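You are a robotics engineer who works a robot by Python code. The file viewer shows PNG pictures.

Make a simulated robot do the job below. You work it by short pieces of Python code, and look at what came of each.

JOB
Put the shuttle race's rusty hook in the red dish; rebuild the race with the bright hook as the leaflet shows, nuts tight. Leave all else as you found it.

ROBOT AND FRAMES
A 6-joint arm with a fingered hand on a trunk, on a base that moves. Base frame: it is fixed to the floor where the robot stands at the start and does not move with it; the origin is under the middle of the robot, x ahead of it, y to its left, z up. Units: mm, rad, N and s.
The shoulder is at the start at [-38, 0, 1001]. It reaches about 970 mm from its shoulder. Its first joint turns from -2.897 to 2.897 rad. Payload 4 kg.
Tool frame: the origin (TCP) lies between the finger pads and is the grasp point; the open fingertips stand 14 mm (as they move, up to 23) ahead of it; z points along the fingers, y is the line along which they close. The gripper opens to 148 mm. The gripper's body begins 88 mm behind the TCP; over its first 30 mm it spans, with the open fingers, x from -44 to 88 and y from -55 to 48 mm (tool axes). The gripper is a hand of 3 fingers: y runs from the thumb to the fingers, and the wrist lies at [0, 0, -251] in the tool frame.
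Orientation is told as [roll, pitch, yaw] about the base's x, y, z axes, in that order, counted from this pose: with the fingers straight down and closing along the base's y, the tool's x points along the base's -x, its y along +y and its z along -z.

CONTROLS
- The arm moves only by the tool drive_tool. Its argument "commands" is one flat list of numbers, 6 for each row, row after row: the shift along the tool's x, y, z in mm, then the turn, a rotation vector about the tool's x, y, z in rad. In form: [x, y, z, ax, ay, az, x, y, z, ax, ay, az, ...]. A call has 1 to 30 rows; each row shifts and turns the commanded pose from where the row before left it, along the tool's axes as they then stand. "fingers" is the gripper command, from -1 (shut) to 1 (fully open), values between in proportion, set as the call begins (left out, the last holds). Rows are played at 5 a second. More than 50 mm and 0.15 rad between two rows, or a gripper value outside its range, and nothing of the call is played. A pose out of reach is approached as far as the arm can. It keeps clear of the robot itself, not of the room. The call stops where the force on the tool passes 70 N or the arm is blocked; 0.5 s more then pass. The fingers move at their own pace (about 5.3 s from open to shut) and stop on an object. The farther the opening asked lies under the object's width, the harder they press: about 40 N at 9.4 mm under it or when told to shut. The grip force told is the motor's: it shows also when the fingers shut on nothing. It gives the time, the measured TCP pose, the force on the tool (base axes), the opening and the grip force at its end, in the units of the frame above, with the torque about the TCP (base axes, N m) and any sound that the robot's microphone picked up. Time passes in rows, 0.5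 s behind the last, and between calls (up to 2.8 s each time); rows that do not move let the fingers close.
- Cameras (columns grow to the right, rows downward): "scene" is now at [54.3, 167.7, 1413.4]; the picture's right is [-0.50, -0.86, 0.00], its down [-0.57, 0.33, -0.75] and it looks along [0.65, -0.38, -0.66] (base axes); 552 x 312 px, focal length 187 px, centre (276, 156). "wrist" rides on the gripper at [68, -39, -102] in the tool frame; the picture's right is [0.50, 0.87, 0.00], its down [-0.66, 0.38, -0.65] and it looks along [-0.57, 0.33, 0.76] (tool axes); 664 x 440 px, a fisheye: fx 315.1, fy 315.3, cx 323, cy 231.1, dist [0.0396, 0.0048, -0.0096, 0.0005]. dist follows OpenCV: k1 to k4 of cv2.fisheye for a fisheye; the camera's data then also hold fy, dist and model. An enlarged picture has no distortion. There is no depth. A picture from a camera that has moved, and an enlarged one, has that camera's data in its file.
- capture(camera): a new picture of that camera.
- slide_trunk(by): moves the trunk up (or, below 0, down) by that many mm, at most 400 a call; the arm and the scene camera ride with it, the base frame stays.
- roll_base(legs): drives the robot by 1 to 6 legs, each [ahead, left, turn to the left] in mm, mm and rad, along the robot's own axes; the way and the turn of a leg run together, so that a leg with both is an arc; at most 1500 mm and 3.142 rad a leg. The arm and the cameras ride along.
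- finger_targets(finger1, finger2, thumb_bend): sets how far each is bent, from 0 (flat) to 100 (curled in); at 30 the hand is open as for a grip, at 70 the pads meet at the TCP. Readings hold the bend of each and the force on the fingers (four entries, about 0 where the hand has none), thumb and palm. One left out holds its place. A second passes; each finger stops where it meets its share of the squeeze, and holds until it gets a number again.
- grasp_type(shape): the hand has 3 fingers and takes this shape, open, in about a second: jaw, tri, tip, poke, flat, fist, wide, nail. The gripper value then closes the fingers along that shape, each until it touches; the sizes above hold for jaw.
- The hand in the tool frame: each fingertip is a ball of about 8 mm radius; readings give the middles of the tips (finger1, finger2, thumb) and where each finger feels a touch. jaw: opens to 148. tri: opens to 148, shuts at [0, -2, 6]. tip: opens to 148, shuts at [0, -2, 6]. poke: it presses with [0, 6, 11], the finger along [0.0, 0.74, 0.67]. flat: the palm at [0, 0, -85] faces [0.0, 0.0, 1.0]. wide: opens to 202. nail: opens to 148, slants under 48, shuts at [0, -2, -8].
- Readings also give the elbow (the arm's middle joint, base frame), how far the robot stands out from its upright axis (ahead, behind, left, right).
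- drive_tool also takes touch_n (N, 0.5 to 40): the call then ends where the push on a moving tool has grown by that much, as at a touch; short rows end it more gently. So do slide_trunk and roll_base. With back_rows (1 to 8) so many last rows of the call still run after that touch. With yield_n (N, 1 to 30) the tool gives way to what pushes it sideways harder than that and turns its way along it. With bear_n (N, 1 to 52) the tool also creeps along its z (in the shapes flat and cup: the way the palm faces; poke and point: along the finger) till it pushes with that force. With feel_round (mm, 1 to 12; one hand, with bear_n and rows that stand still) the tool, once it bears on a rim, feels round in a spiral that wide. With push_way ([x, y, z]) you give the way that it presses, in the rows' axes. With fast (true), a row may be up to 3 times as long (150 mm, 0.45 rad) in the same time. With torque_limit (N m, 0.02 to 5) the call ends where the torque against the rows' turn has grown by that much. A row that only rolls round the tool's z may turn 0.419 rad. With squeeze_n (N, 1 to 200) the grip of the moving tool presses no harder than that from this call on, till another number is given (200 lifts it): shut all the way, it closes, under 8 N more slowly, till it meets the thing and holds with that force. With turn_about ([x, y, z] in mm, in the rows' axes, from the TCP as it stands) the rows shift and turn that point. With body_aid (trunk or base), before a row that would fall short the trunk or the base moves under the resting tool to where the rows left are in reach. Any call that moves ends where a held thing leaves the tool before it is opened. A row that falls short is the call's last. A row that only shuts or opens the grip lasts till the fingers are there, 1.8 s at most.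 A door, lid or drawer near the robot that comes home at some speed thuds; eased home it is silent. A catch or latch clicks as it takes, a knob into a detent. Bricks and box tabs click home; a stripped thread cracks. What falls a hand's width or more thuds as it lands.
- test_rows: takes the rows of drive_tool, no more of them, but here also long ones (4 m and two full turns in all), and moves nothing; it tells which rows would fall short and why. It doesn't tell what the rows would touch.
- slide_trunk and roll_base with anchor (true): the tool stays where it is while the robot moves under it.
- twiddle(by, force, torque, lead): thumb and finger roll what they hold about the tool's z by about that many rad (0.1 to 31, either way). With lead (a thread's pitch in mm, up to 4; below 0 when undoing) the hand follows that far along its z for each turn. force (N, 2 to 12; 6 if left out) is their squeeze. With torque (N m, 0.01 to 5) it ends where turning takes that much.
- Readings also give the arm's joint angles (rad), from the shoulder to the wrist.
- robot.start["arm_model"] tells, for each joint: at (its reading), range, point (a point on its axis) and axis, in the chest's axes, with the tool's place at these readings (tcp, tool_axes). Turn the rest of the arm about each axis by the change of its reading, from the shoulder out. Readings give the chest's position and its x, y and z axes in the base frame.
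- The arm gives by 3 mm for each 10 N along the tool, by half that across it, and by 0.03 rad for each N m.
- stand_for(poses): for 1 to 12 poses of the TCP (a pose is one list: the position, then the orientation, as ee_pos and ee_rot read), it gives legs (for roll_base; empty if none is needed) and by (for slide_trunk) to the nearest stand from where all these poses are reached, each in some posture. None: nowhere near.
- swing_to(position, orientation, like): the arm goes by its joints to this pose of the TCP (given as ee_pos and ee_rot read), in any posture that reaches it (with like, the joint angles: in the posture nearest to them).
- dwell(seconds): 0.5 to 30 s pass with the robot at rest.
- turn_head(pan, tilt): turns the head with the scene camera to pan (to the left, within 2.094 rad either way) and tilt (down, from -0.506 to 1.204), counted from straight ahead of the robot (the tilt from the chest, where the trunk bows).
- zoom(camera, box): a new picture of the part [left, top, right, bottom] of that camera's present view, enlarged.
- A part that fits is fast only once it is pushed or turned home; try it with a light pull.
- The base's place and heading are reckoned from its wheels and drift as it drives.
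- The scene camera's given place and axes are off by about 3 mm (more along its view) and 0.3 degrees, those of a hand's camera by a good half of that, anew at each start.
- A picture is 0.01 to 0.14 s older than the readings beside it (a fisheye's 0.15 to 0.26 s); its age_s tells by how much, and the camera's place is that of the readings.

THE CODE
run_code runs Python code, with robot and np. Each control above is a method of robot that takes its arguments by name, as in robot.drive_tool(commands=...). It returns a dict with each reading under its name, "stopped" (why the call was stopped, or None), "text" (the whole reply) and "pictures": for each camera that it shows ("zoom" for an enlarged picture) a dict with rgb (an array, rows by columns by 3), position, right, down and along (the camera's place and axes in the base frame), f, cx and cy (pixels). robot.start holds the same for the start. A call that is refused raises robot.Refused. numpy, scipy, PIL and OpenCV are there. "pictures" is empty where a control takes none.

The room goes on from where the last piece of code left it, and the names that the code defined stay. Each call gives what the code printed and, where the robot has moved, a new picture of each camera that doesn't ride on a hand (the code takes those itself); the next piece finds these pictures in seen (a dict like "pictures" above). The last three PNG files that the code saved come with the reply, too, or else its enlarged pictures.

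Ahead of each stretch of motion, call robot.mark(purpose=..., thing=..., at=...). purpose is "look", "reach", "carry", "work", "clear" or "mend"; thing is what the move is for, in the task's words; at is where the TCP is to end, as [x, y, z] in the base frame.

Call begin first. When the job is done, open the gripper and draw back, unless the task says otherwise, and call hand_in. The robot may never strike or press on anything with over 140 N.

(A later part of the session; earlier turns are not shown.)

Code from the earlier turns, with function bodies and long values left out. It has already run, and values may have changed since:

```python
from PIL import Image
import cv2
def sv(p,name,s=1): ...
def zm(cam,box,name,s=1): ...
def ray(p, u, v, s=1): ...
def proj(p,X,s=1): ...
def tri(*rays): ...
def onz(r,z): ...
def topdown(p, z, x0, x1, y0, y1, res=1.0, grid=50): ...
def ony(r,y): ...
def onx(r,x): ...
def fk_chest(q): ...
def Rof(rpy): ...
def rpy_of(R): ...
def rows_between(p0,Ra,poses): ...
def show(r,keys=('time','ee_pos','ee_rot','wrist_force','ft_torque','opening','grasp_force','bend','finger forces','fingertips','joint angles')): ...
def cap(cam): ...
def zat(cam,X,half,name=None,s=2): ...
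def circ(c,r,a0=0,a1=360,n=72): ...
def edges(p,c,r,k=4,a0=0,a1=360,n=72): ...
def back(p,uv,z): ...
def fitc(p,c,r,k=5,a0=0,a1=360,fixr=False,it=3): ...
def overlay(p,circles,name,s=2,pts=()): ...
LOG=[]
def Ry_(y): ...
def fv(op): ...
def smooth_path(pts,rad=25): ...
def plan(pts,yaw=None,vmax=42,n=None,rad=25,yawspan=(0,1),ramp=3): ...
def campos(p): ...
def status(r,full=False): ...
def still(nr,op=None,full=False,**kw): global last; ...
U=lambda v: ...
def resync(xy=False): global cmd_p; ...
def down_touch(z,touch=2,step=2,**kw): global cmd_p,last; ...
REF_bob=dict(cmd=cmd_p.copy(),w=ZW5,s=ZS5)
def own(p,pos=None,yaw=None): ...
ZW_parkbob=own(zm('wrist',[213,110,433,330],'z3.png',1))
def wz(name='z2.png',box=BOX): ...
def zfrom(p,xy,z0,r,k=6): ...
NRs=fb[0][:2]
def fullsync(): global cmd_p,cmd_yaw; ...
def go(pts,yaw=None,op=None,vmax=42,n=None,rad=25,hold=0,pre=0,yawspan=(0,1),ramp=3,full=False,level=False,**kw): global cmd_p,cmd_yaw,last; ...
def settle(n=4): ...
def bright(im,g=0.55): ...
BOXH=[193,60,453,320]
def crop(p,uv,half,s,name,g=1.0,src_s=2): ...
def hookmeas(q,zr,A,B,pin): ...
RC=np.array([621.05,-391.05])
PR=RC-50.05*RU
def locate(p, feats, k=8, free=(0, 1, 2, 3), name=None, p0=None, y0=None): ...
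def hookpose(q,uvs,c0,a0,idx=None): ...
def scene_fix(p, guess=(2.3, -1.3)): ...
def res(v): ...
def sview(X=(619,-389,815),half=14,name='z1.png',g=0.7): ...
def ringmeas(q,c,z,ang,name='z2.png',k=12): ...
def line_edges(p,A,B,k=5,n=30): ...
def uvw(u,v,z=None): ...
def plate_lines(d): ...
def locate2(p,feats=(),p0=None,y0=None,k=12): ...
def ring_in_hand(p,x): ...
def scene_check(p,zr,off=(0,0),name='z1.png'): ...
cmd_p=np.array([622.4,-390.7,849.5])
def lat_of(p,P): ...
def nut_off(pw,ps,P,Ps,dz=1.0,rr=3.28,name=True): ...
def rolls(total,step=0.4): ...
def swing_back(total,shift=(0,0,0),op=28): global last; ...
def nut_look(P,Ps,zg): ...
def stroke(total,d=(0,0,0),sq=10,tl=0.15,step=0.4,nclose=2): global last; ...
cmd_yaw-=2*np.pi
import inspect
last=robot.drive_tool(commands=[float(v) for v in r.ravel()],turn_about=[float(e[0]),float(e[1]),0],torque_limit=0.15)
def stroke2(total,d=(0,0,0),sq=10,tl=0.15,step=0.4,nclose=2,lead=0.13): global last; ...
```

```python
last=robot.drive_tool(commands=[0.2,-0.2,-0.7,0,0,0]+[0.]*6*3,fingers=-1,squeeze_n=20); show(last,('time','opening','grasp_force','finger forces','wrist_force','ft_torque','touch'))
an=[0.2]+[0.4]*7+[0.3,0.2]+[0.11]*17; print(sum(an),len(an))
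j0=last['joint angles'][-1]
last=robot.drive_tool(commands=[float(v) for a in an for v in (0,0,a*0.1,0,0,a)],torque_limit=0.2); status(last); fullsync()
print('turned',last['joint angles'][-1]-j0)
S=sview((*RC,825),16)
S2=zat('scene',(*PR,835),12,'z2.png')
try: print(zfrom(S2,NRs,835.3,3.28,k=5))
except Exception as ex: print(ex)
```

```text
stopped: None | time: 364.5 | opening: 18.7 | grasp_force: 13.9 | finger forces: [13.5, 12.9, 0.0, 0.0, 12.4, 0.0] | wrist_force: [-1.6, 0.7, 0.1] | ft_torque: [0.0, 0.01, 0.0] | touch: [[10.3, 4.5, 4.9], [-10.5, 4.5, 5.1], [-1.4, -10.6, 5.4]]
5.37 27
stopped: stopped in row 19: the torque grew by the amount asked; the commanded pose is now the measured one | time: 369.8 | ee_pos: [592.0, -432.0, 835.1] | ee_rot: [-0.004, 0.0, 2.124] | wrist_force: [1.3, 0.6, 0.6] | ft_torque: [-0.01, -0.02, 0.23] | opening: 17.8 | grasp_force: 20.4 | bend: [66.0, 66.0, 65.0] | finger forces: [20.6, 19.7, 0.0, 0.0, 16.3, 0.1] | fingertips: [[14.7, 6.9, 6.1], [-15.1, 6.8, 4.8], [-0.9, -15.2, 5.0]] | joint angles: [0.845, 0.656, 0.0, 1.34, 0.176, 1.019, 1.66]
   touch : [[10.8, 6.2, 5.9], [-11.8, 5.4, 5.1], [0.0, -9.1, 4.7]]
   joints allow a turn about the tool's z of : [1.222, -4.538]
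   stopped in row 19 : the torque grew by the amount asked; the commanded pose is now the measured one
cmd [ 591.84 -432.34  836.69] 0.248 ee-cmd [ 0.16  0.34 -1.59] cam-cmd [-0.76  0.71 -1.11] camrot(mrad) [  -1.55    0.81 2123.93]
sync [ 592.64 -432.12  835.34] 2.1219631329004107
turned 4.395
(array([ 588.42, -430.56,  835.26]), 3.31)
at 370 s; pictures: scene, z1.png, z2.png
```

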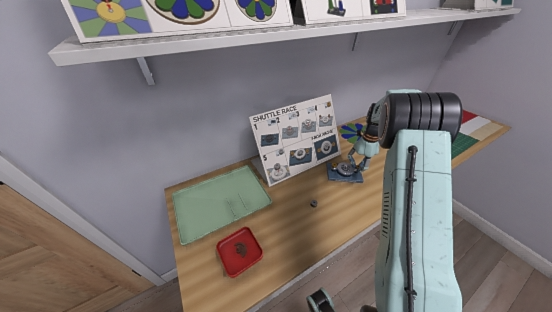

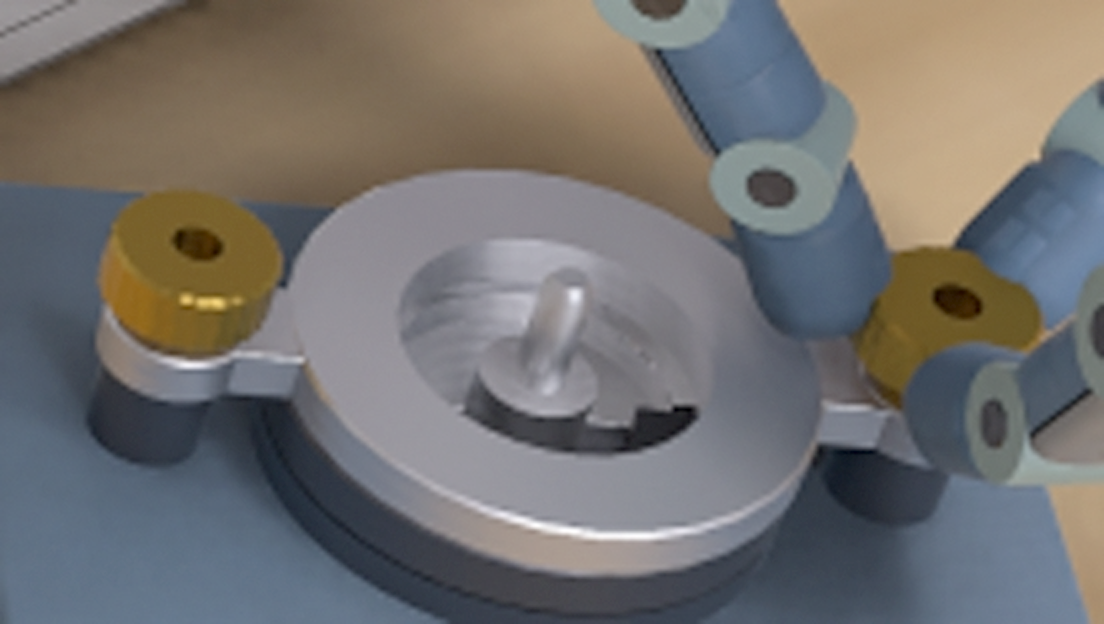

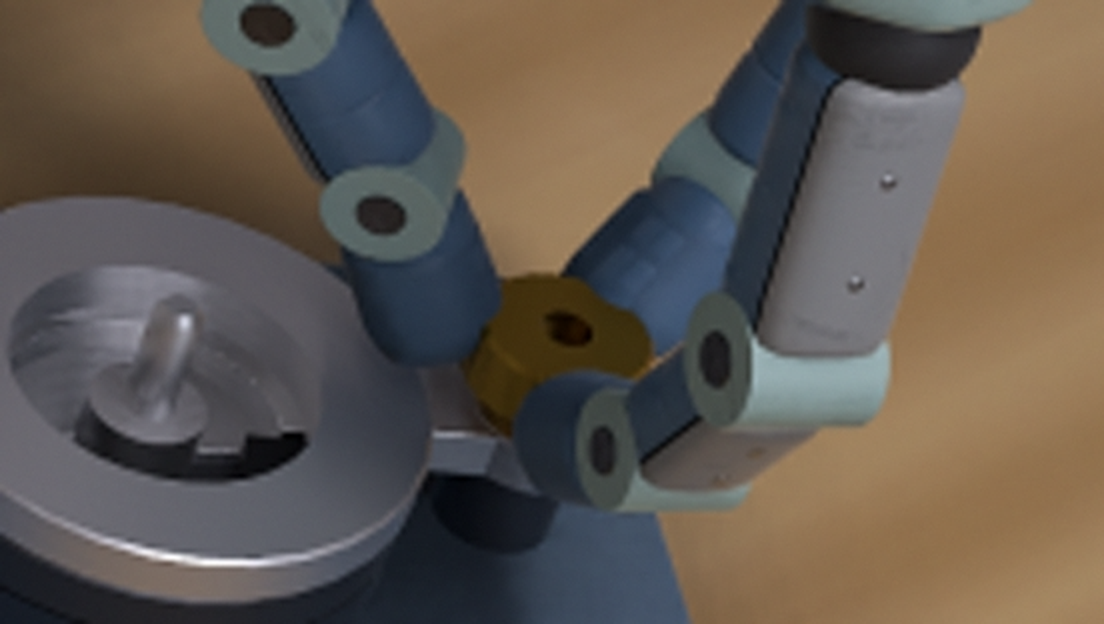

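```python
z=robot.zoom(camera='scene',box=[245,88,350,147])['pictures']['zoom']; sv(z,'z1.png',2)
z=robot.zoom(camera='scene',box=[250,128,355,187])['pictures']['zoom']; sv(z,'z2.png',2)
B=zat('scene',(558.4,-168,790),10,'z3.png')
try: print(fitc(B,[558.4,-168,796.3],3.8,k=12))
except Exception as ex: print(ex)
print(type(REF_bob), [type(v) for v in (REF_bob.values() if isinstance(REF_bob,dict) else REF_bob)])
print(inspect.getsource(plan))
```

```text
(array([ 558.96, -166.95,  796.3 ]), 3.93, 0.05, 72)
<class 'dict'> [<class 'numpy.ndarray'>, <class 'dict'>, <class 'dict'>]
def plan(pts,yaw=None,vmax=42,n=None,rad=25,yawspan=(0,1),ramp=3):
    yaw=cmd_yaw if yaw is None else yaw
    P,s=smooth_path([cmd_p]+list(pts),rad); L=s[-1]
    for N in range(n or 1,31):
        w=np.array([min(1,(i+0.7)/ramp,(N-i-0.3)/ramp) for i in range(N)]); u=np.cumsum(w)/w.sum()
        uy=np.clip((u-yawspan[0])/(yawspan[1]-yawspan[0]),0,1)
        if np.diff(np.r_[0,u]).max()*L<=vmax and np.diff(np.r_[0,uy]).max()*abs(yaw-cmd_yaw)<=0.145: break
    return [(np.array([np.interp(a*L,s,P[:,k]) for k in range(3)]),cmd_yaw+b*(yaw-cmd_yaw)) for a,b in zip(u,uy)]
at 370 s; pictures: z1.png, z2.png, z3.png
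```

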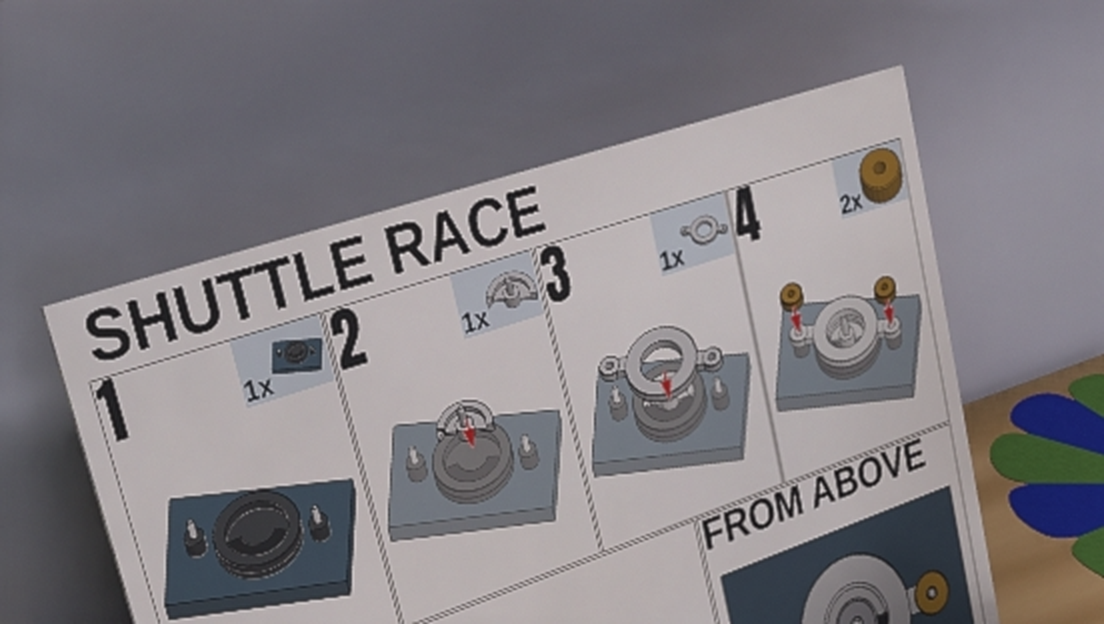

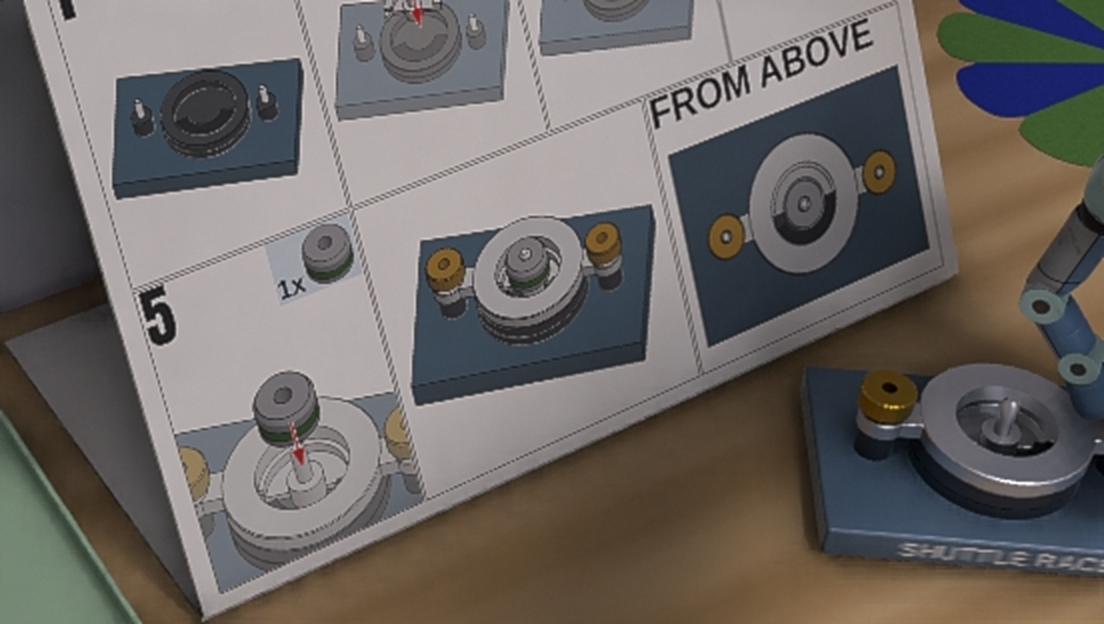

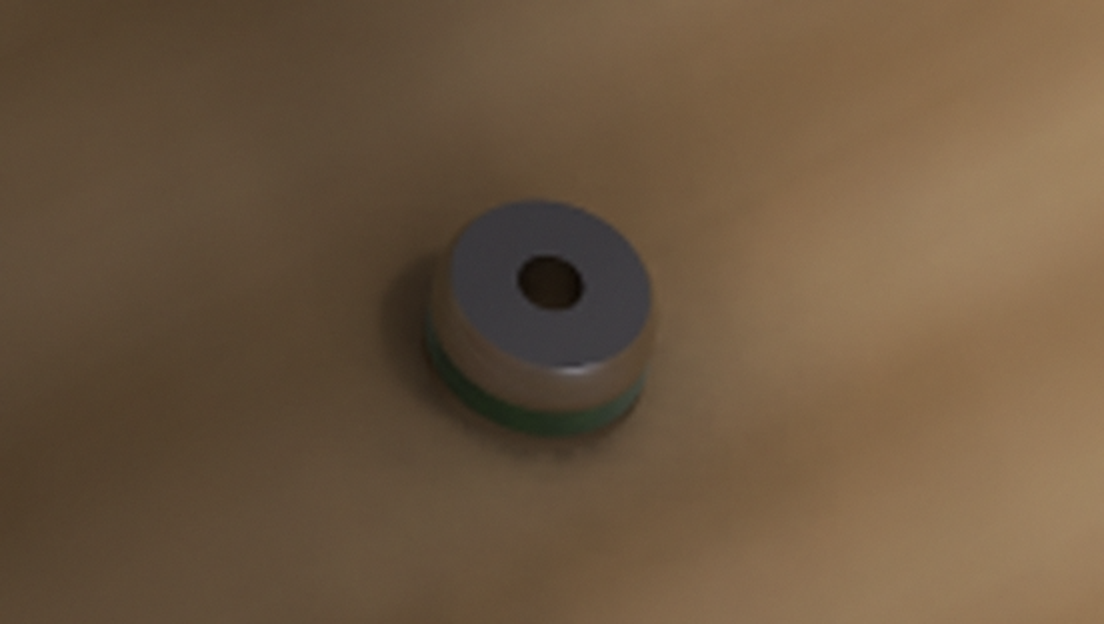

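```python
def walk(n,v,dep=0):
    if isinstance(v,dict):
        if 'rgb' in v: yield n,v
        elif dep<3:
            for k,w in v.items(): yield from walk(f'{n}.{k}',w,dep+1)
    elif isinstance(v,(list,tuple)) and dep<2 and len(v)<20:
        for k,w in enumerate(v): yield from walk(f'{n}[{k}]',w,dep+1)
allp=[];seen_ids=set()
for n,v in list(globals().items()):
    if n.startswith('_'): continue
    for nm,p in walk(n,v):
        if id(p['rgb']) not in seen_ids:
            seen_ids.add(id(p['rgb'])); allp.append((nm,p))
print(len(allp))
tiles=[]
for nm,p in allp:
    t=cv2.resize(p['rgb'],(220,150)).copy(); cv2.putText(t,nm[:24],(2,14),0,0.45,(255,255,0),1); tiles.append(t)
while len(tiles)%7: tiles.append(np.zeros_like(tiles[0]))
Image.fromarray(np.vstack([np.hstack(tiles[i:i+7]) for i in range(0,len(tiles),7)])).save('z1.png')
print(REF_bob.keys()); 
for l in LOG[:14]: print(l)
```

```text
66
dict_keys(['cmd', 'w', 's'])
(array([ 619.3, -389.3,  868. ]), np.float64(-0.115), array([ 618.5, -390.1,  867.9]), array([ 0.  ,  0.  , -0.11]), array([ 619.8 , -389.9 ,  867.86]), array([ 0.01,  0.  , -0.11]))
(array([ 620.7, -390.2,  841. ]), np.float64(-0.115), array([ 618.8, -389.7,  840.9]), array([ 0.  ,  0.  , -0.11]), array([ 619.51, -390.48,  839.49]), array([ 0.01,  0.  , -0.11]))
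(array([ 620.7, -390.2,  828. ]), np.float64(-0.115), array([ 620. , -389.9,  835.6]), array([ 0.  ,  0.  , -0.11]), array([ 619.67, -389.54,  836.49]), array([ 0.  ,  0.  , -0.11]))
(array([ 620.7 , -390.2 ,  836.05]), np.float64(-0.115), array([ 620. , -389.9,  835.5]), array([ 0.  ,  0.  , -0.11]), array([ 619.66, -389.6 ,  836.41]), array([ 0.  ,  0.  , -0.11]))
(array([ 620.7, -390.2,  864. ]), np.float64(-0.115), array([ 620.5, -390.3,  861.5]), array([ 0.  ,  0.  , -0.11]), array([ 619.12, -390.63,  863.07]), array([ 0.  ,  0.  , -0.11]))
(array([ 620.9, -390.4,  850. ]), np.float64(-0.115), array([ 619.7, -389.1,  850. ]), array([ 0.  ,  0.  , -0.11]), array([ 619.99, -390.14,  850.66]), array([ 0.  ,  0.  , -0.11]))
(array([ 620.9, -390.4,  839. ]), np.float64(-0.115), array([ 621.5, -388.5,  838.1]), array([ 0.  ,  0.  , -0.11]), array([ 619.89, -387.85,  838.71]), array([ 0.  ,  0.  , -0.11]))
(array([ 620.9, -390.4,  831. ]), np.float64(-0.115), array([ 619.4, -389.2,  836.2]), array([ 0.  ,  0.  , -0.11]), array([ 619.58, -389.23,  835.51]), array([ 0.  ,  0.  , -0.11]))
(array([ 620.9 , -390.4 ,  835.86]), np.float64(-0.115), array([ 619.4, -389.6,  835.9]), array([ 0.  ,  0.  , -0.11]), array([ 619.44, -389.56,  835.19]), array([ 0.  ,  0.  , -0.11]))
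(array([ 620.9 , -390.4 ,  838.36]), np.float64(-0.115), array([ 620.3, -390.3,  837.4]), array([ 0.  ,  0.  , -0.11]), array([ 620.02, -390.44,  838.97]), array([ 0.  ,  0.  , -0.11]))
(array([ 620.9, -391.1,  860. ]), np.float64(-0.115), array([ 619.6, -390.7,  859.4]), array([ 0.  ,  0.  , -0.11]), array([ 620.61, -390.07,  858.76]), array([ 0.  ,  0.  , -0.11]))
(array([ 560., -170.,  813.]), np.float64(-0.115), array([ 558.3, -168.8,  812.5]), array([ 0.  ,  0.  , -0.11]), array([ 558.02, -169.28,  812.9 ]), array([ 0.  ,  0.  , -0.11]))
(array([ 560., -170.,  799.]), np.float64(-0.115), array([ 559. , -170.2,  799.4]), array([ 0.  ,  0.  , -0.11]), array([ 558.74, -170.19,  799.83]), array([ 0.  ,  0.  , -0.11]))
(array([ 560.  , -170.  ,  799.62]), np.float64(-0.115), array([ 559. , -170.3,  799.2]), array([ 0.  ,  0.  , -0.11]), array([ 558.8 , -170.17,  799.71]), array([ 0.  ,  0.  , -0.11]))
at 370 s; pictures: z1.png
```

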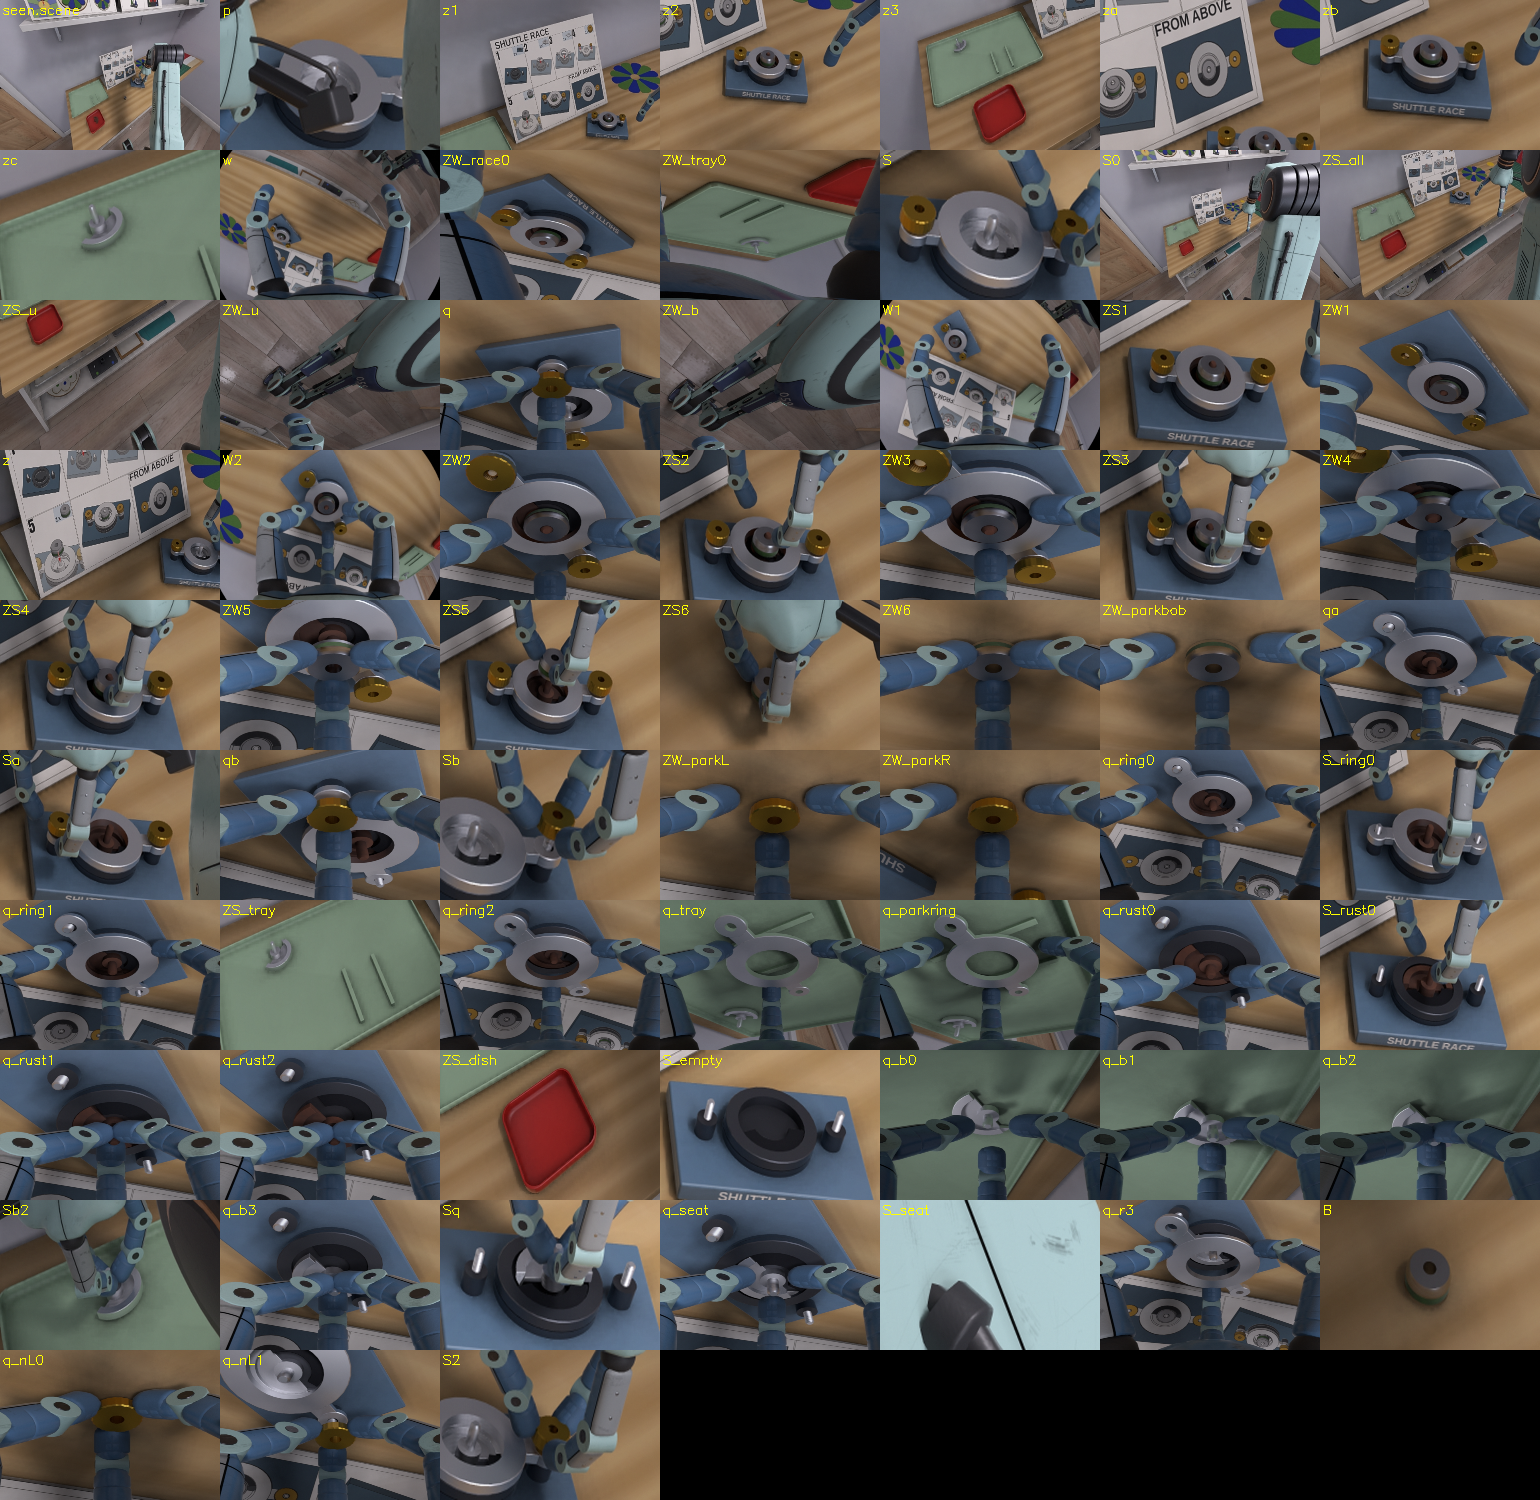

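```python
cmd_yaw=cmd_yaw-2*np.pi; print(cmd_yaw)
robot.mark(purpose='clear',thing='right nut',at=[592,-432,868])
go([[592.2,-432,868]],yaw=cmd_yaw+0.25,op=32,pre=1,n=4,ramp=2,yawspan=(0.15,1))
robot.mark(purpose='reach',thing='bobbin case',at=[560.7,-169.3,799.6])
go([[588,-415,884],[560.7,-169.3,878],[560.7,-169.3,818]],yaw=-2.0,op=39,n=18,hold=1)
q=wz('z2.png',BOXH); f=fitc(q,[560.7,-169.3,796.3],3.85,k=14); f2=fitc(q,f[0],11.6,k=5); overlay(q,[f[:2],f2[:2]],'z2.png'); print(f,f2)
```

```text
-4.1612221742791755
stopped: None | time: 371.8 | ee_pos: [590.1, -431.5, 870.1] | ee_rot: [-0.004, 0.003, 2.37] | wrist_force: [-0.6, 0.1, 0.3] | ft_torque: [-0.03, 0.03, -0.01] | opening: 30.9 | grasp_force: 0.0 | bend: [61.0, 62.0, 62.0] | finger forces: [0.1, 0.0, 0.1, 0.0, 0.0, 0.0] | fingertips: [[21.1, 12.0, 6.6], [-20.9, 11.7, 5.6], [0.4, -23.8, 5.9]] | joint angles: [0.853, 0.611, 0.0, 1.321, 0.171, 1.08, 1.415]
   joints allow a turn about the tool's z of : [1.571, -4.363]
cmd [ 592.2 -432.   868. ] -3.911 ee-cmd [-2.1  0.5  2.1] cam-cmd [-3.33  1.14  1.54] camrot(mrad) [  -2.25    4.04 2371.17]
stopped: None | time: 375.6 | ee_pos: [558.7, -168.0, 819.3] | ee_rot: [0.003, 0.0, -2.002] | wrist_force: [0.5, 0.3, -0.7] | ft_torque: [0.01, 0.01, 0.02] | opening: 38.1 | grasp_force: 0.1 | bend: [60.0, 60.0, 60.0] | finger forces: [0.1, 0.0, 0.0, 0.1, 0.0, 0.0] | fingertips: [[24.5, 14.1, 5.9], [-23.7, 14.5, 5.7], [-0.3, -27.8, 6.1]] | joint angles: [0.452, 0.244, 0.0, 2.089, 0.143, 0.634, -0.129]
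   joints allow a turn about the tool's z of : [3.142, -2.793]
cmd [ 560.7 -169.3  818. ] -2.0 ee-cmd [-2.   1.3  1.3] cam-cmd [-1.85  0.75  1.93] camrot(mrad) [    2.16    -2.14 -2003.85]
(array([ 559.76, -168.  ,  796.3 ]), 3.73, 0.0, 72) (array([ 559.75, -167.92,  796.3 ]), 11.54, 0.02, 70)
at 376 s; pictures: scene, z2.png
```

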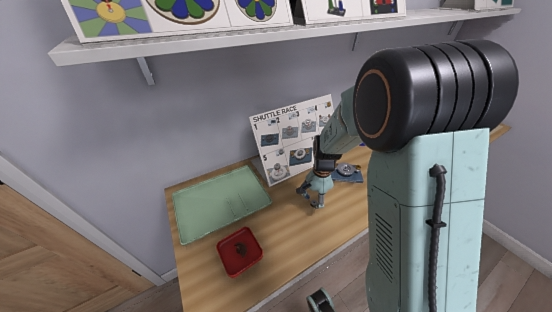

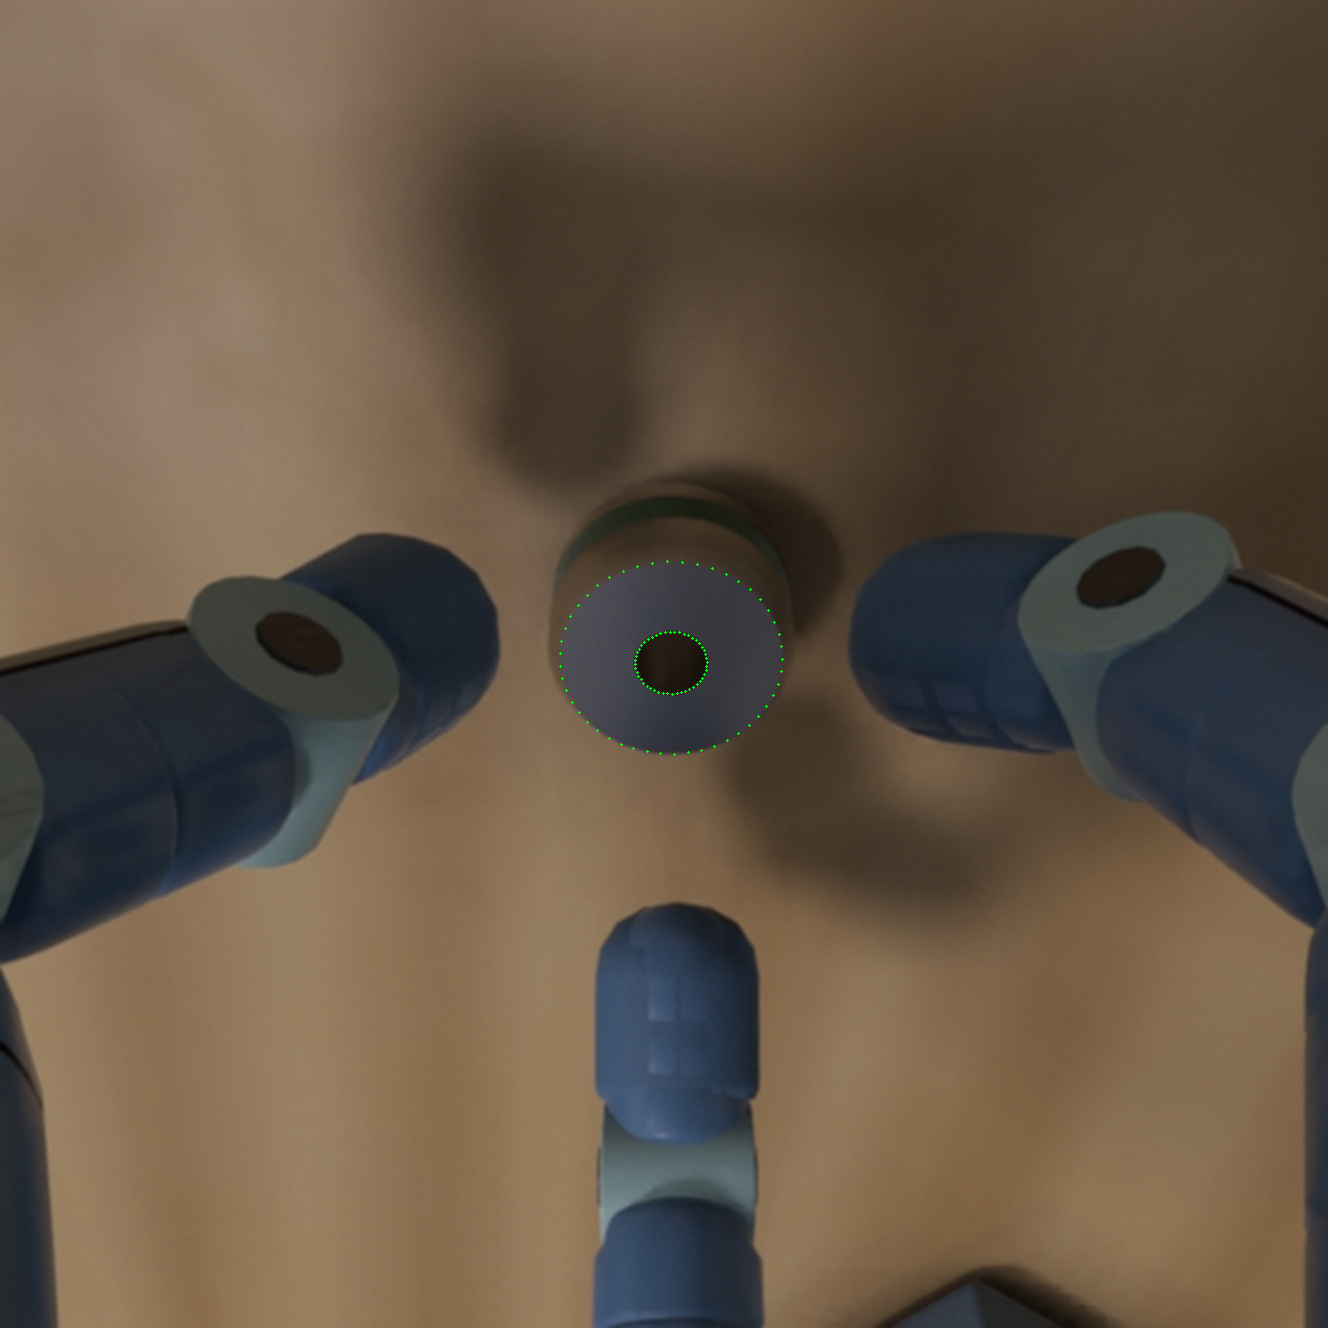

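```python
pb=own(ZW_parkbob,np.array([560,-170,799.5]),-0.115)
g=fitc(pb,[560.7,-169.3,796.3],3.8,k=12); g2=fitc(pb,g[0],11.6,k=5); print('at release',g,g2,Ry_(-0.115).T@(g2[0]-[560,-170,799.5]))
fullsync(); cmd_yaw=-2.0
q=wz('z2.png',BOXH); f=fitc(q,[560.,-168.3,796.3],3.85,k=14); f2=fitc(q,f[0],11.6,k=5); print(f,f2)
tgt=f2[0][:2]
go([[*tgt,799.4]],n=5,op=33,hold=2)
q=wz('z2.png',BOXH); f=fitc(q,[*tgt,796.3],3.85,k=14); f2=fitc(q,f[0],11.6,k=5); overlay(q,[f[:2],f2[:2]],'z2.png'); print(f,f2,Ry_(cmd_yaw).T@(f2[0]-cmd_p))
```

```text
at release (array([ 560.87, -169.61,  796.3 ]), 3.85, 0.0, 72) (array([ 560.91, -169.61,  796.3 ]), 11.81, 0.02, 70) [-0.86  0.49  3.2 ]
sync [ 559.88 -168.57  819.61] -2.0049266213030346
(array([ 559.05, -168.26,  796.3 ]), 3.78, 0.0, 72) (array([ 559.03, -168.18,  796.3 ]), 11.69, 0.02, 70)
stopped: None | time: 377.1 | ee_pos: [557.8, -167.5, 798.4] | ee_rot: [0.005, 0.0, -2.004] | wrist_force: [-0.2, 0.7, 0.4] | ft_torque: [-0.01, 0.0, 0.0] | opening: 33.9 | grasp_force: 0.1 | bend: [61.0, 61.0, 60.0] | finger forces: [0.1, 0.1, 0.0, 0.1, 0.1, 0.1] | fingertips: [[20.8, 12.4, 6.3], [-20.8, 12.2, 4.8], [0.2, -24.6, 6.2]] | joint angles: [0.449, 0.286, 0.0, 2.1, 0.154, 0.579, -0.136]
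   mean force : [0.2, -0.16, -0.26]
   joints allow a turn about the tool's z of : [3.142, -2.793]
cmd [ 559.03 -168.18  799.4 ] -2.0 ee-cmd [-1.23  0.68 -1.  ] cam-cmd [-0.43 -0.61  0.12] camrot(mrad) [    1.11    -1.04 -2003.78]
(array([ 558.93, -169.12,  796.3 ]), 3.84, 0.0, 72) (array([ 558.94, -169.13,  796.3 ]), 11.83, 0.03, 70) [-0.9   0.31  3.1 ]
at 377 s; pictures: scene, z2.png
```

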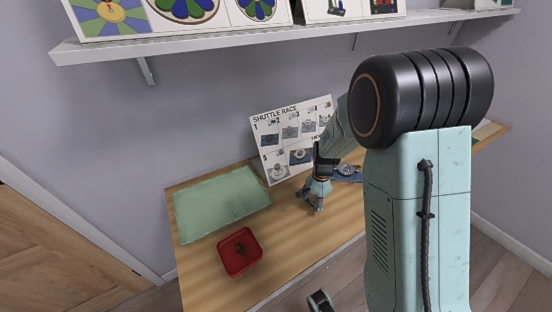

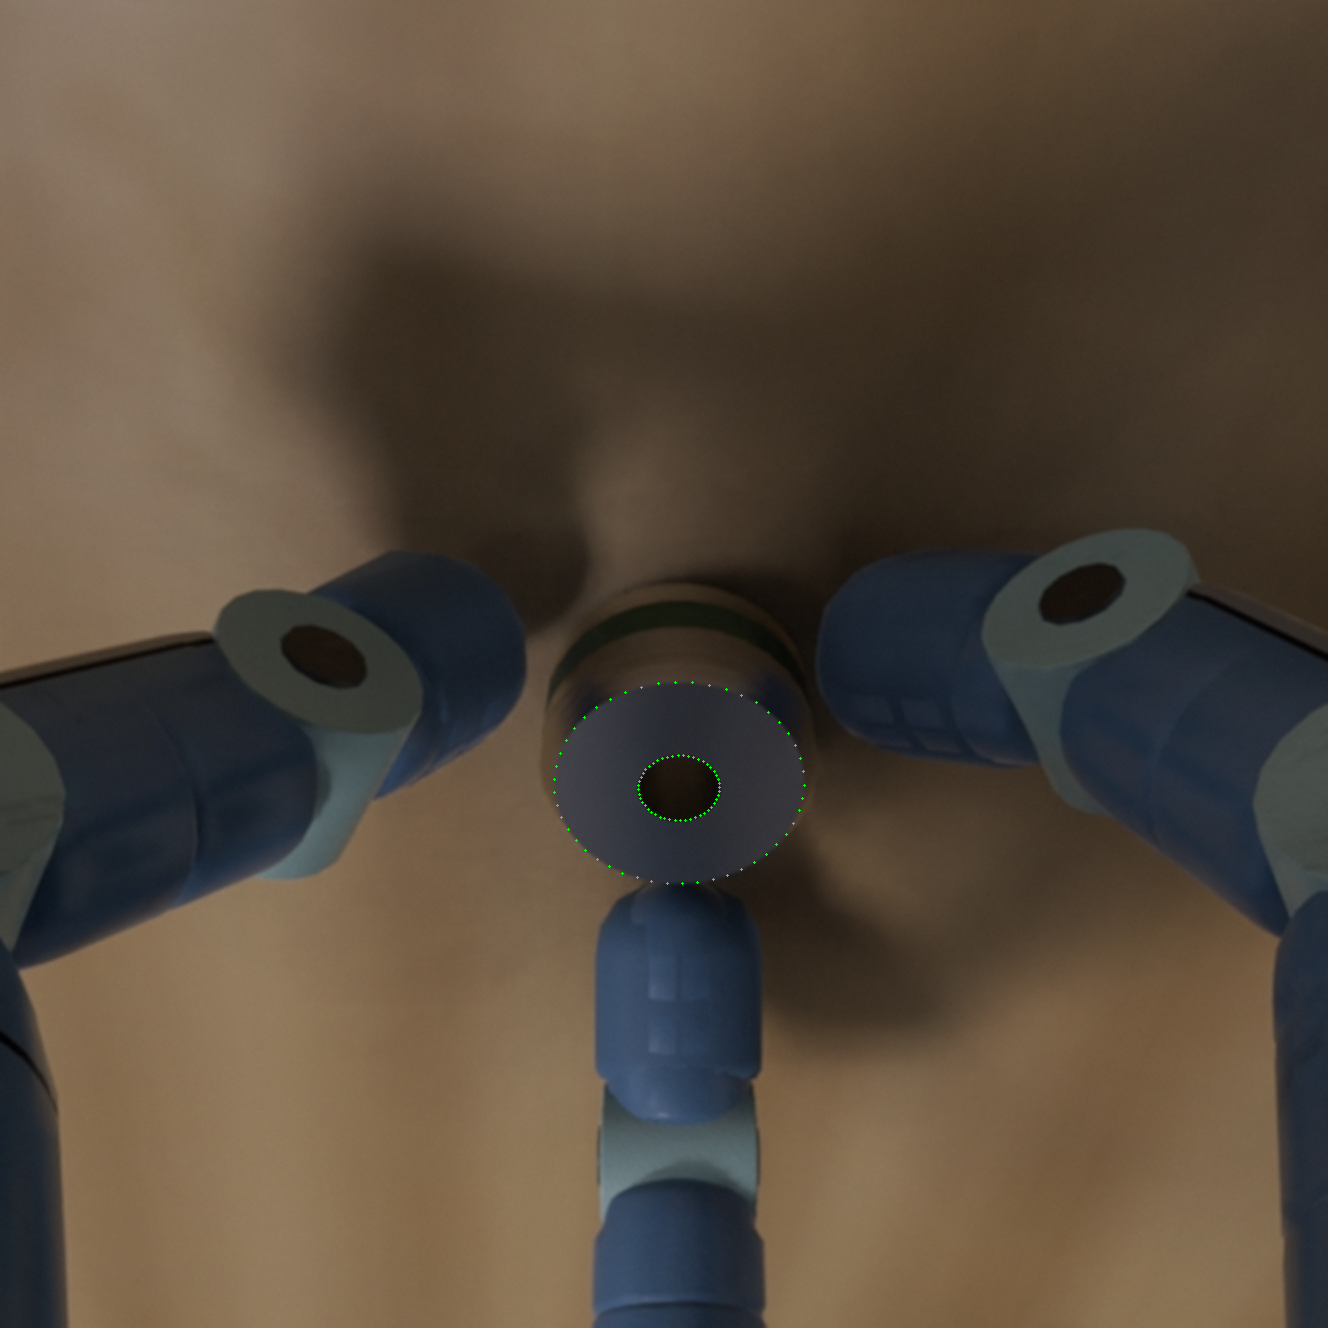

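```python
still(5,op=0,squeeze_n=18)
q=wz('z2.png',BOXH); f=fitc(q,[*tgt,796.3],3.85,k=14); overlay(q,[f[:2]],'z2.png'); eb=Ry_(cmd_yaw).T@(f[0]-cmd_p); print(f,eb)
sv(REF_bob['w'],'z1.png',1); print(REF_bob['cmd'])
```

```text
stopped: None | time: 379.1 | ee_pos: [557.9, -167.5, 798.4] | ee_rot: [0.005, 0.0, -2.004] | wrist_force: [0.2, 0.4, -1.0] | ft_torque: [0.01, 0.03, -0.01] | opening: 23.8 | grasp_force: 18.2 | bend: [66.0, 65.0, 63.0] | finger forces: [15.0, 16.2, 0.1, 0.0, 16.2, 0.0] | fingertips: [[14.6, 8.0, 5.0], [-16.3, 10.0, 4.8], [0.1, -18.2, 5.1]] | joint angles: [0.449, 0.286, 0.0, 2.101, 0.154, 0.579, -0.136]
   mean force : [0.13, -0.12, 0.34]
   touch : [[9.6, 6.2, 5.5], [-11.3, 6.6, 5.5], [-0.5, -12.8, 4.6]]
   joints allow a turn about the tool's z of : [3.142, -2.793]
cmd [ 559.03 -168.18  799.4 ] -2.0 ee-cmd [-1.13  0.68 -1.  ] cam-cmd [-0.43 -0.61  0.12] camrot(mrad) [    1.27    -1.04 -2003.99]
(array([ 557.74, -170.63,  796.3 ]), 3.87, 0.01, 72) [-2.76 -0.15  3.1 ]
[ 620.9 -391.1  860. ]
at 379 s; pictures: scene, z2.png, z1.png
```

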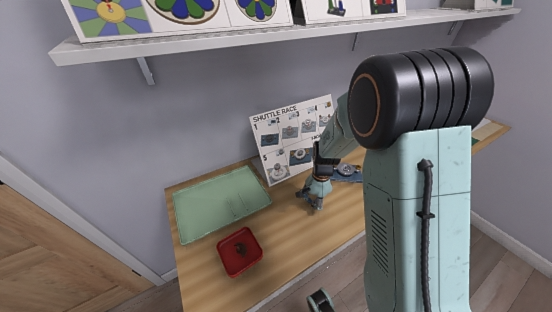

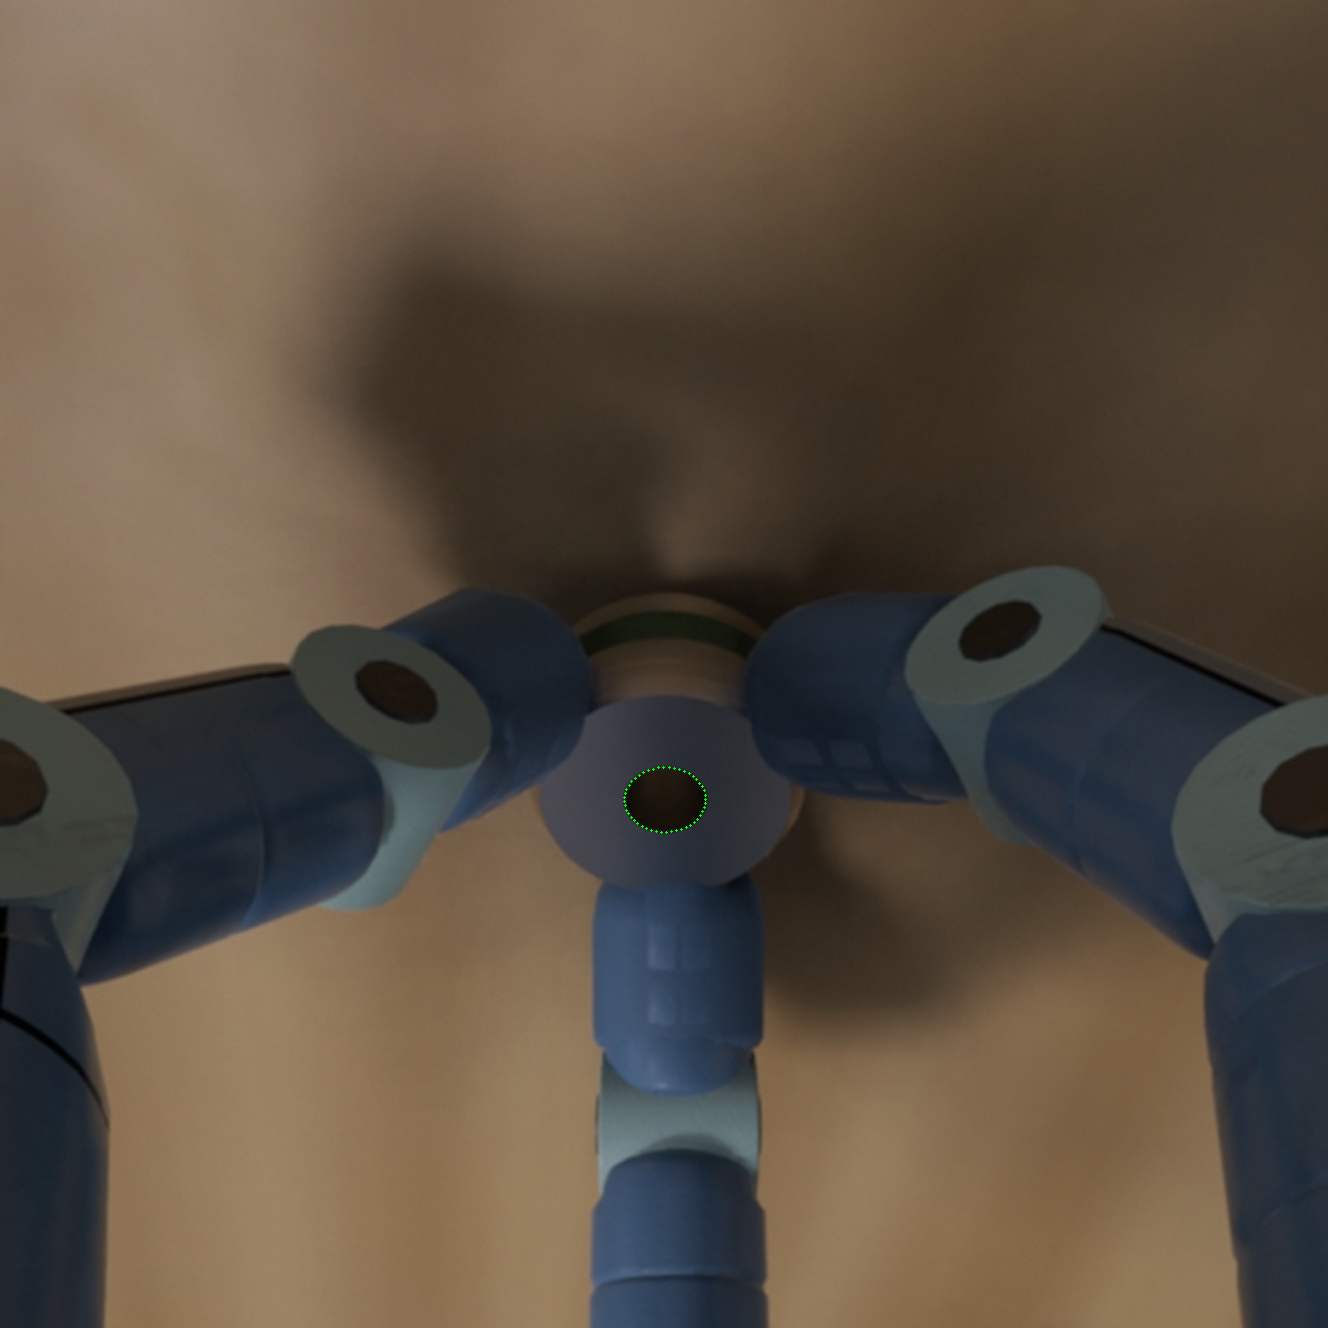

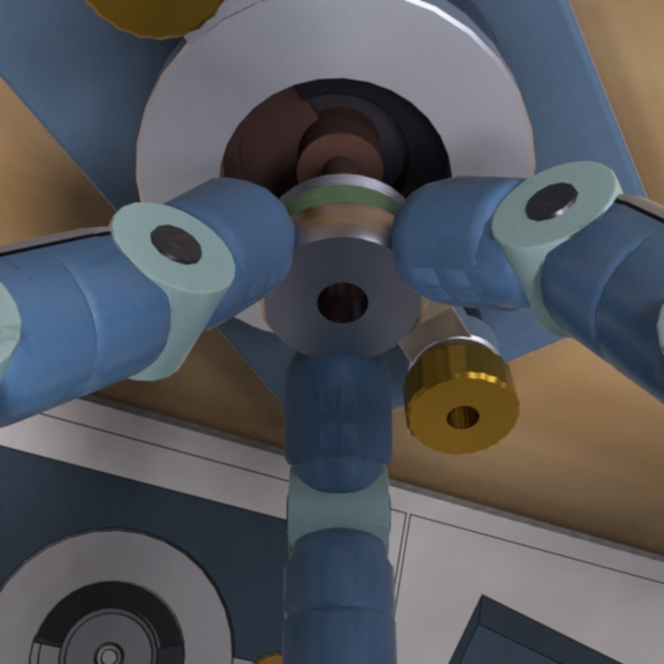

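```python
PIN=RC+np.array([-0.4,0.3]); Yb=0.15
T=PIN-(Ry_(Yb)@np.r_[eb[:2],0])[:2]; print(T)
robot.mark(purpose='carry',thing='bobbin case',at=[float(T[0]),float(T[1]),836])
go([[*cmd_p[:2],882],[*T,882],[*T,862]],yaw=Yb,n=22,yawspan=(0.08,0.96),hold=2,rad=20,ramp=4)
fullsync()
q=wz('z2.png',BOXH); Sb=zat('scene',(*RC,838),13,'z1.png')
```

```text
[ 617.89 -391.01]
stopped: None | time: 384.1 | ee_pos: [615.9, -390.8, 861.8] | ee_rot: [0.004, 0.0, 0.149] | wrist_force: [0.0, -0.1, -0.8] | ft_torque: [0.0, 0.01, 0.01] | opening: 23.2 | grasp_force: 17.8 | bend: [66.0, 65.0, 63.0] | finger forces: [14.5, 16.1, 0.0, 0.1, 17.0, 0.1] | fingertips: [[14.6, 8.0, 5.0], [-15.9, 9.2, 4.5], [0.1, -18.2, 5.1]] | joint angles: [0.771, 0.588, 0.0, 1.37, 0.161, 1.051, -2.564]
   mean force : [0.17, 0.07, -0.22]
   touch : [[10.3, 5.0, 5.4], [-12.9, 6.0, 4.7], [-1.3, -12.6, 4.7]]
   joints allow a turn about the tool's z of : [5.585, -0.349]
cmd [ 617.89 -391.01  862.  ] 0.15 ee-cmd [-1.99  0.21 -0.2 ] cam-cmd [-2.04  0.51  0.1 ] camrot(mrad) [  2.69   1.57 150.78]
sync [ 616.98 -390.95  861.95] 0.14788944623381722
at 384 s; pictures: scene, z2.png, z1.png
```

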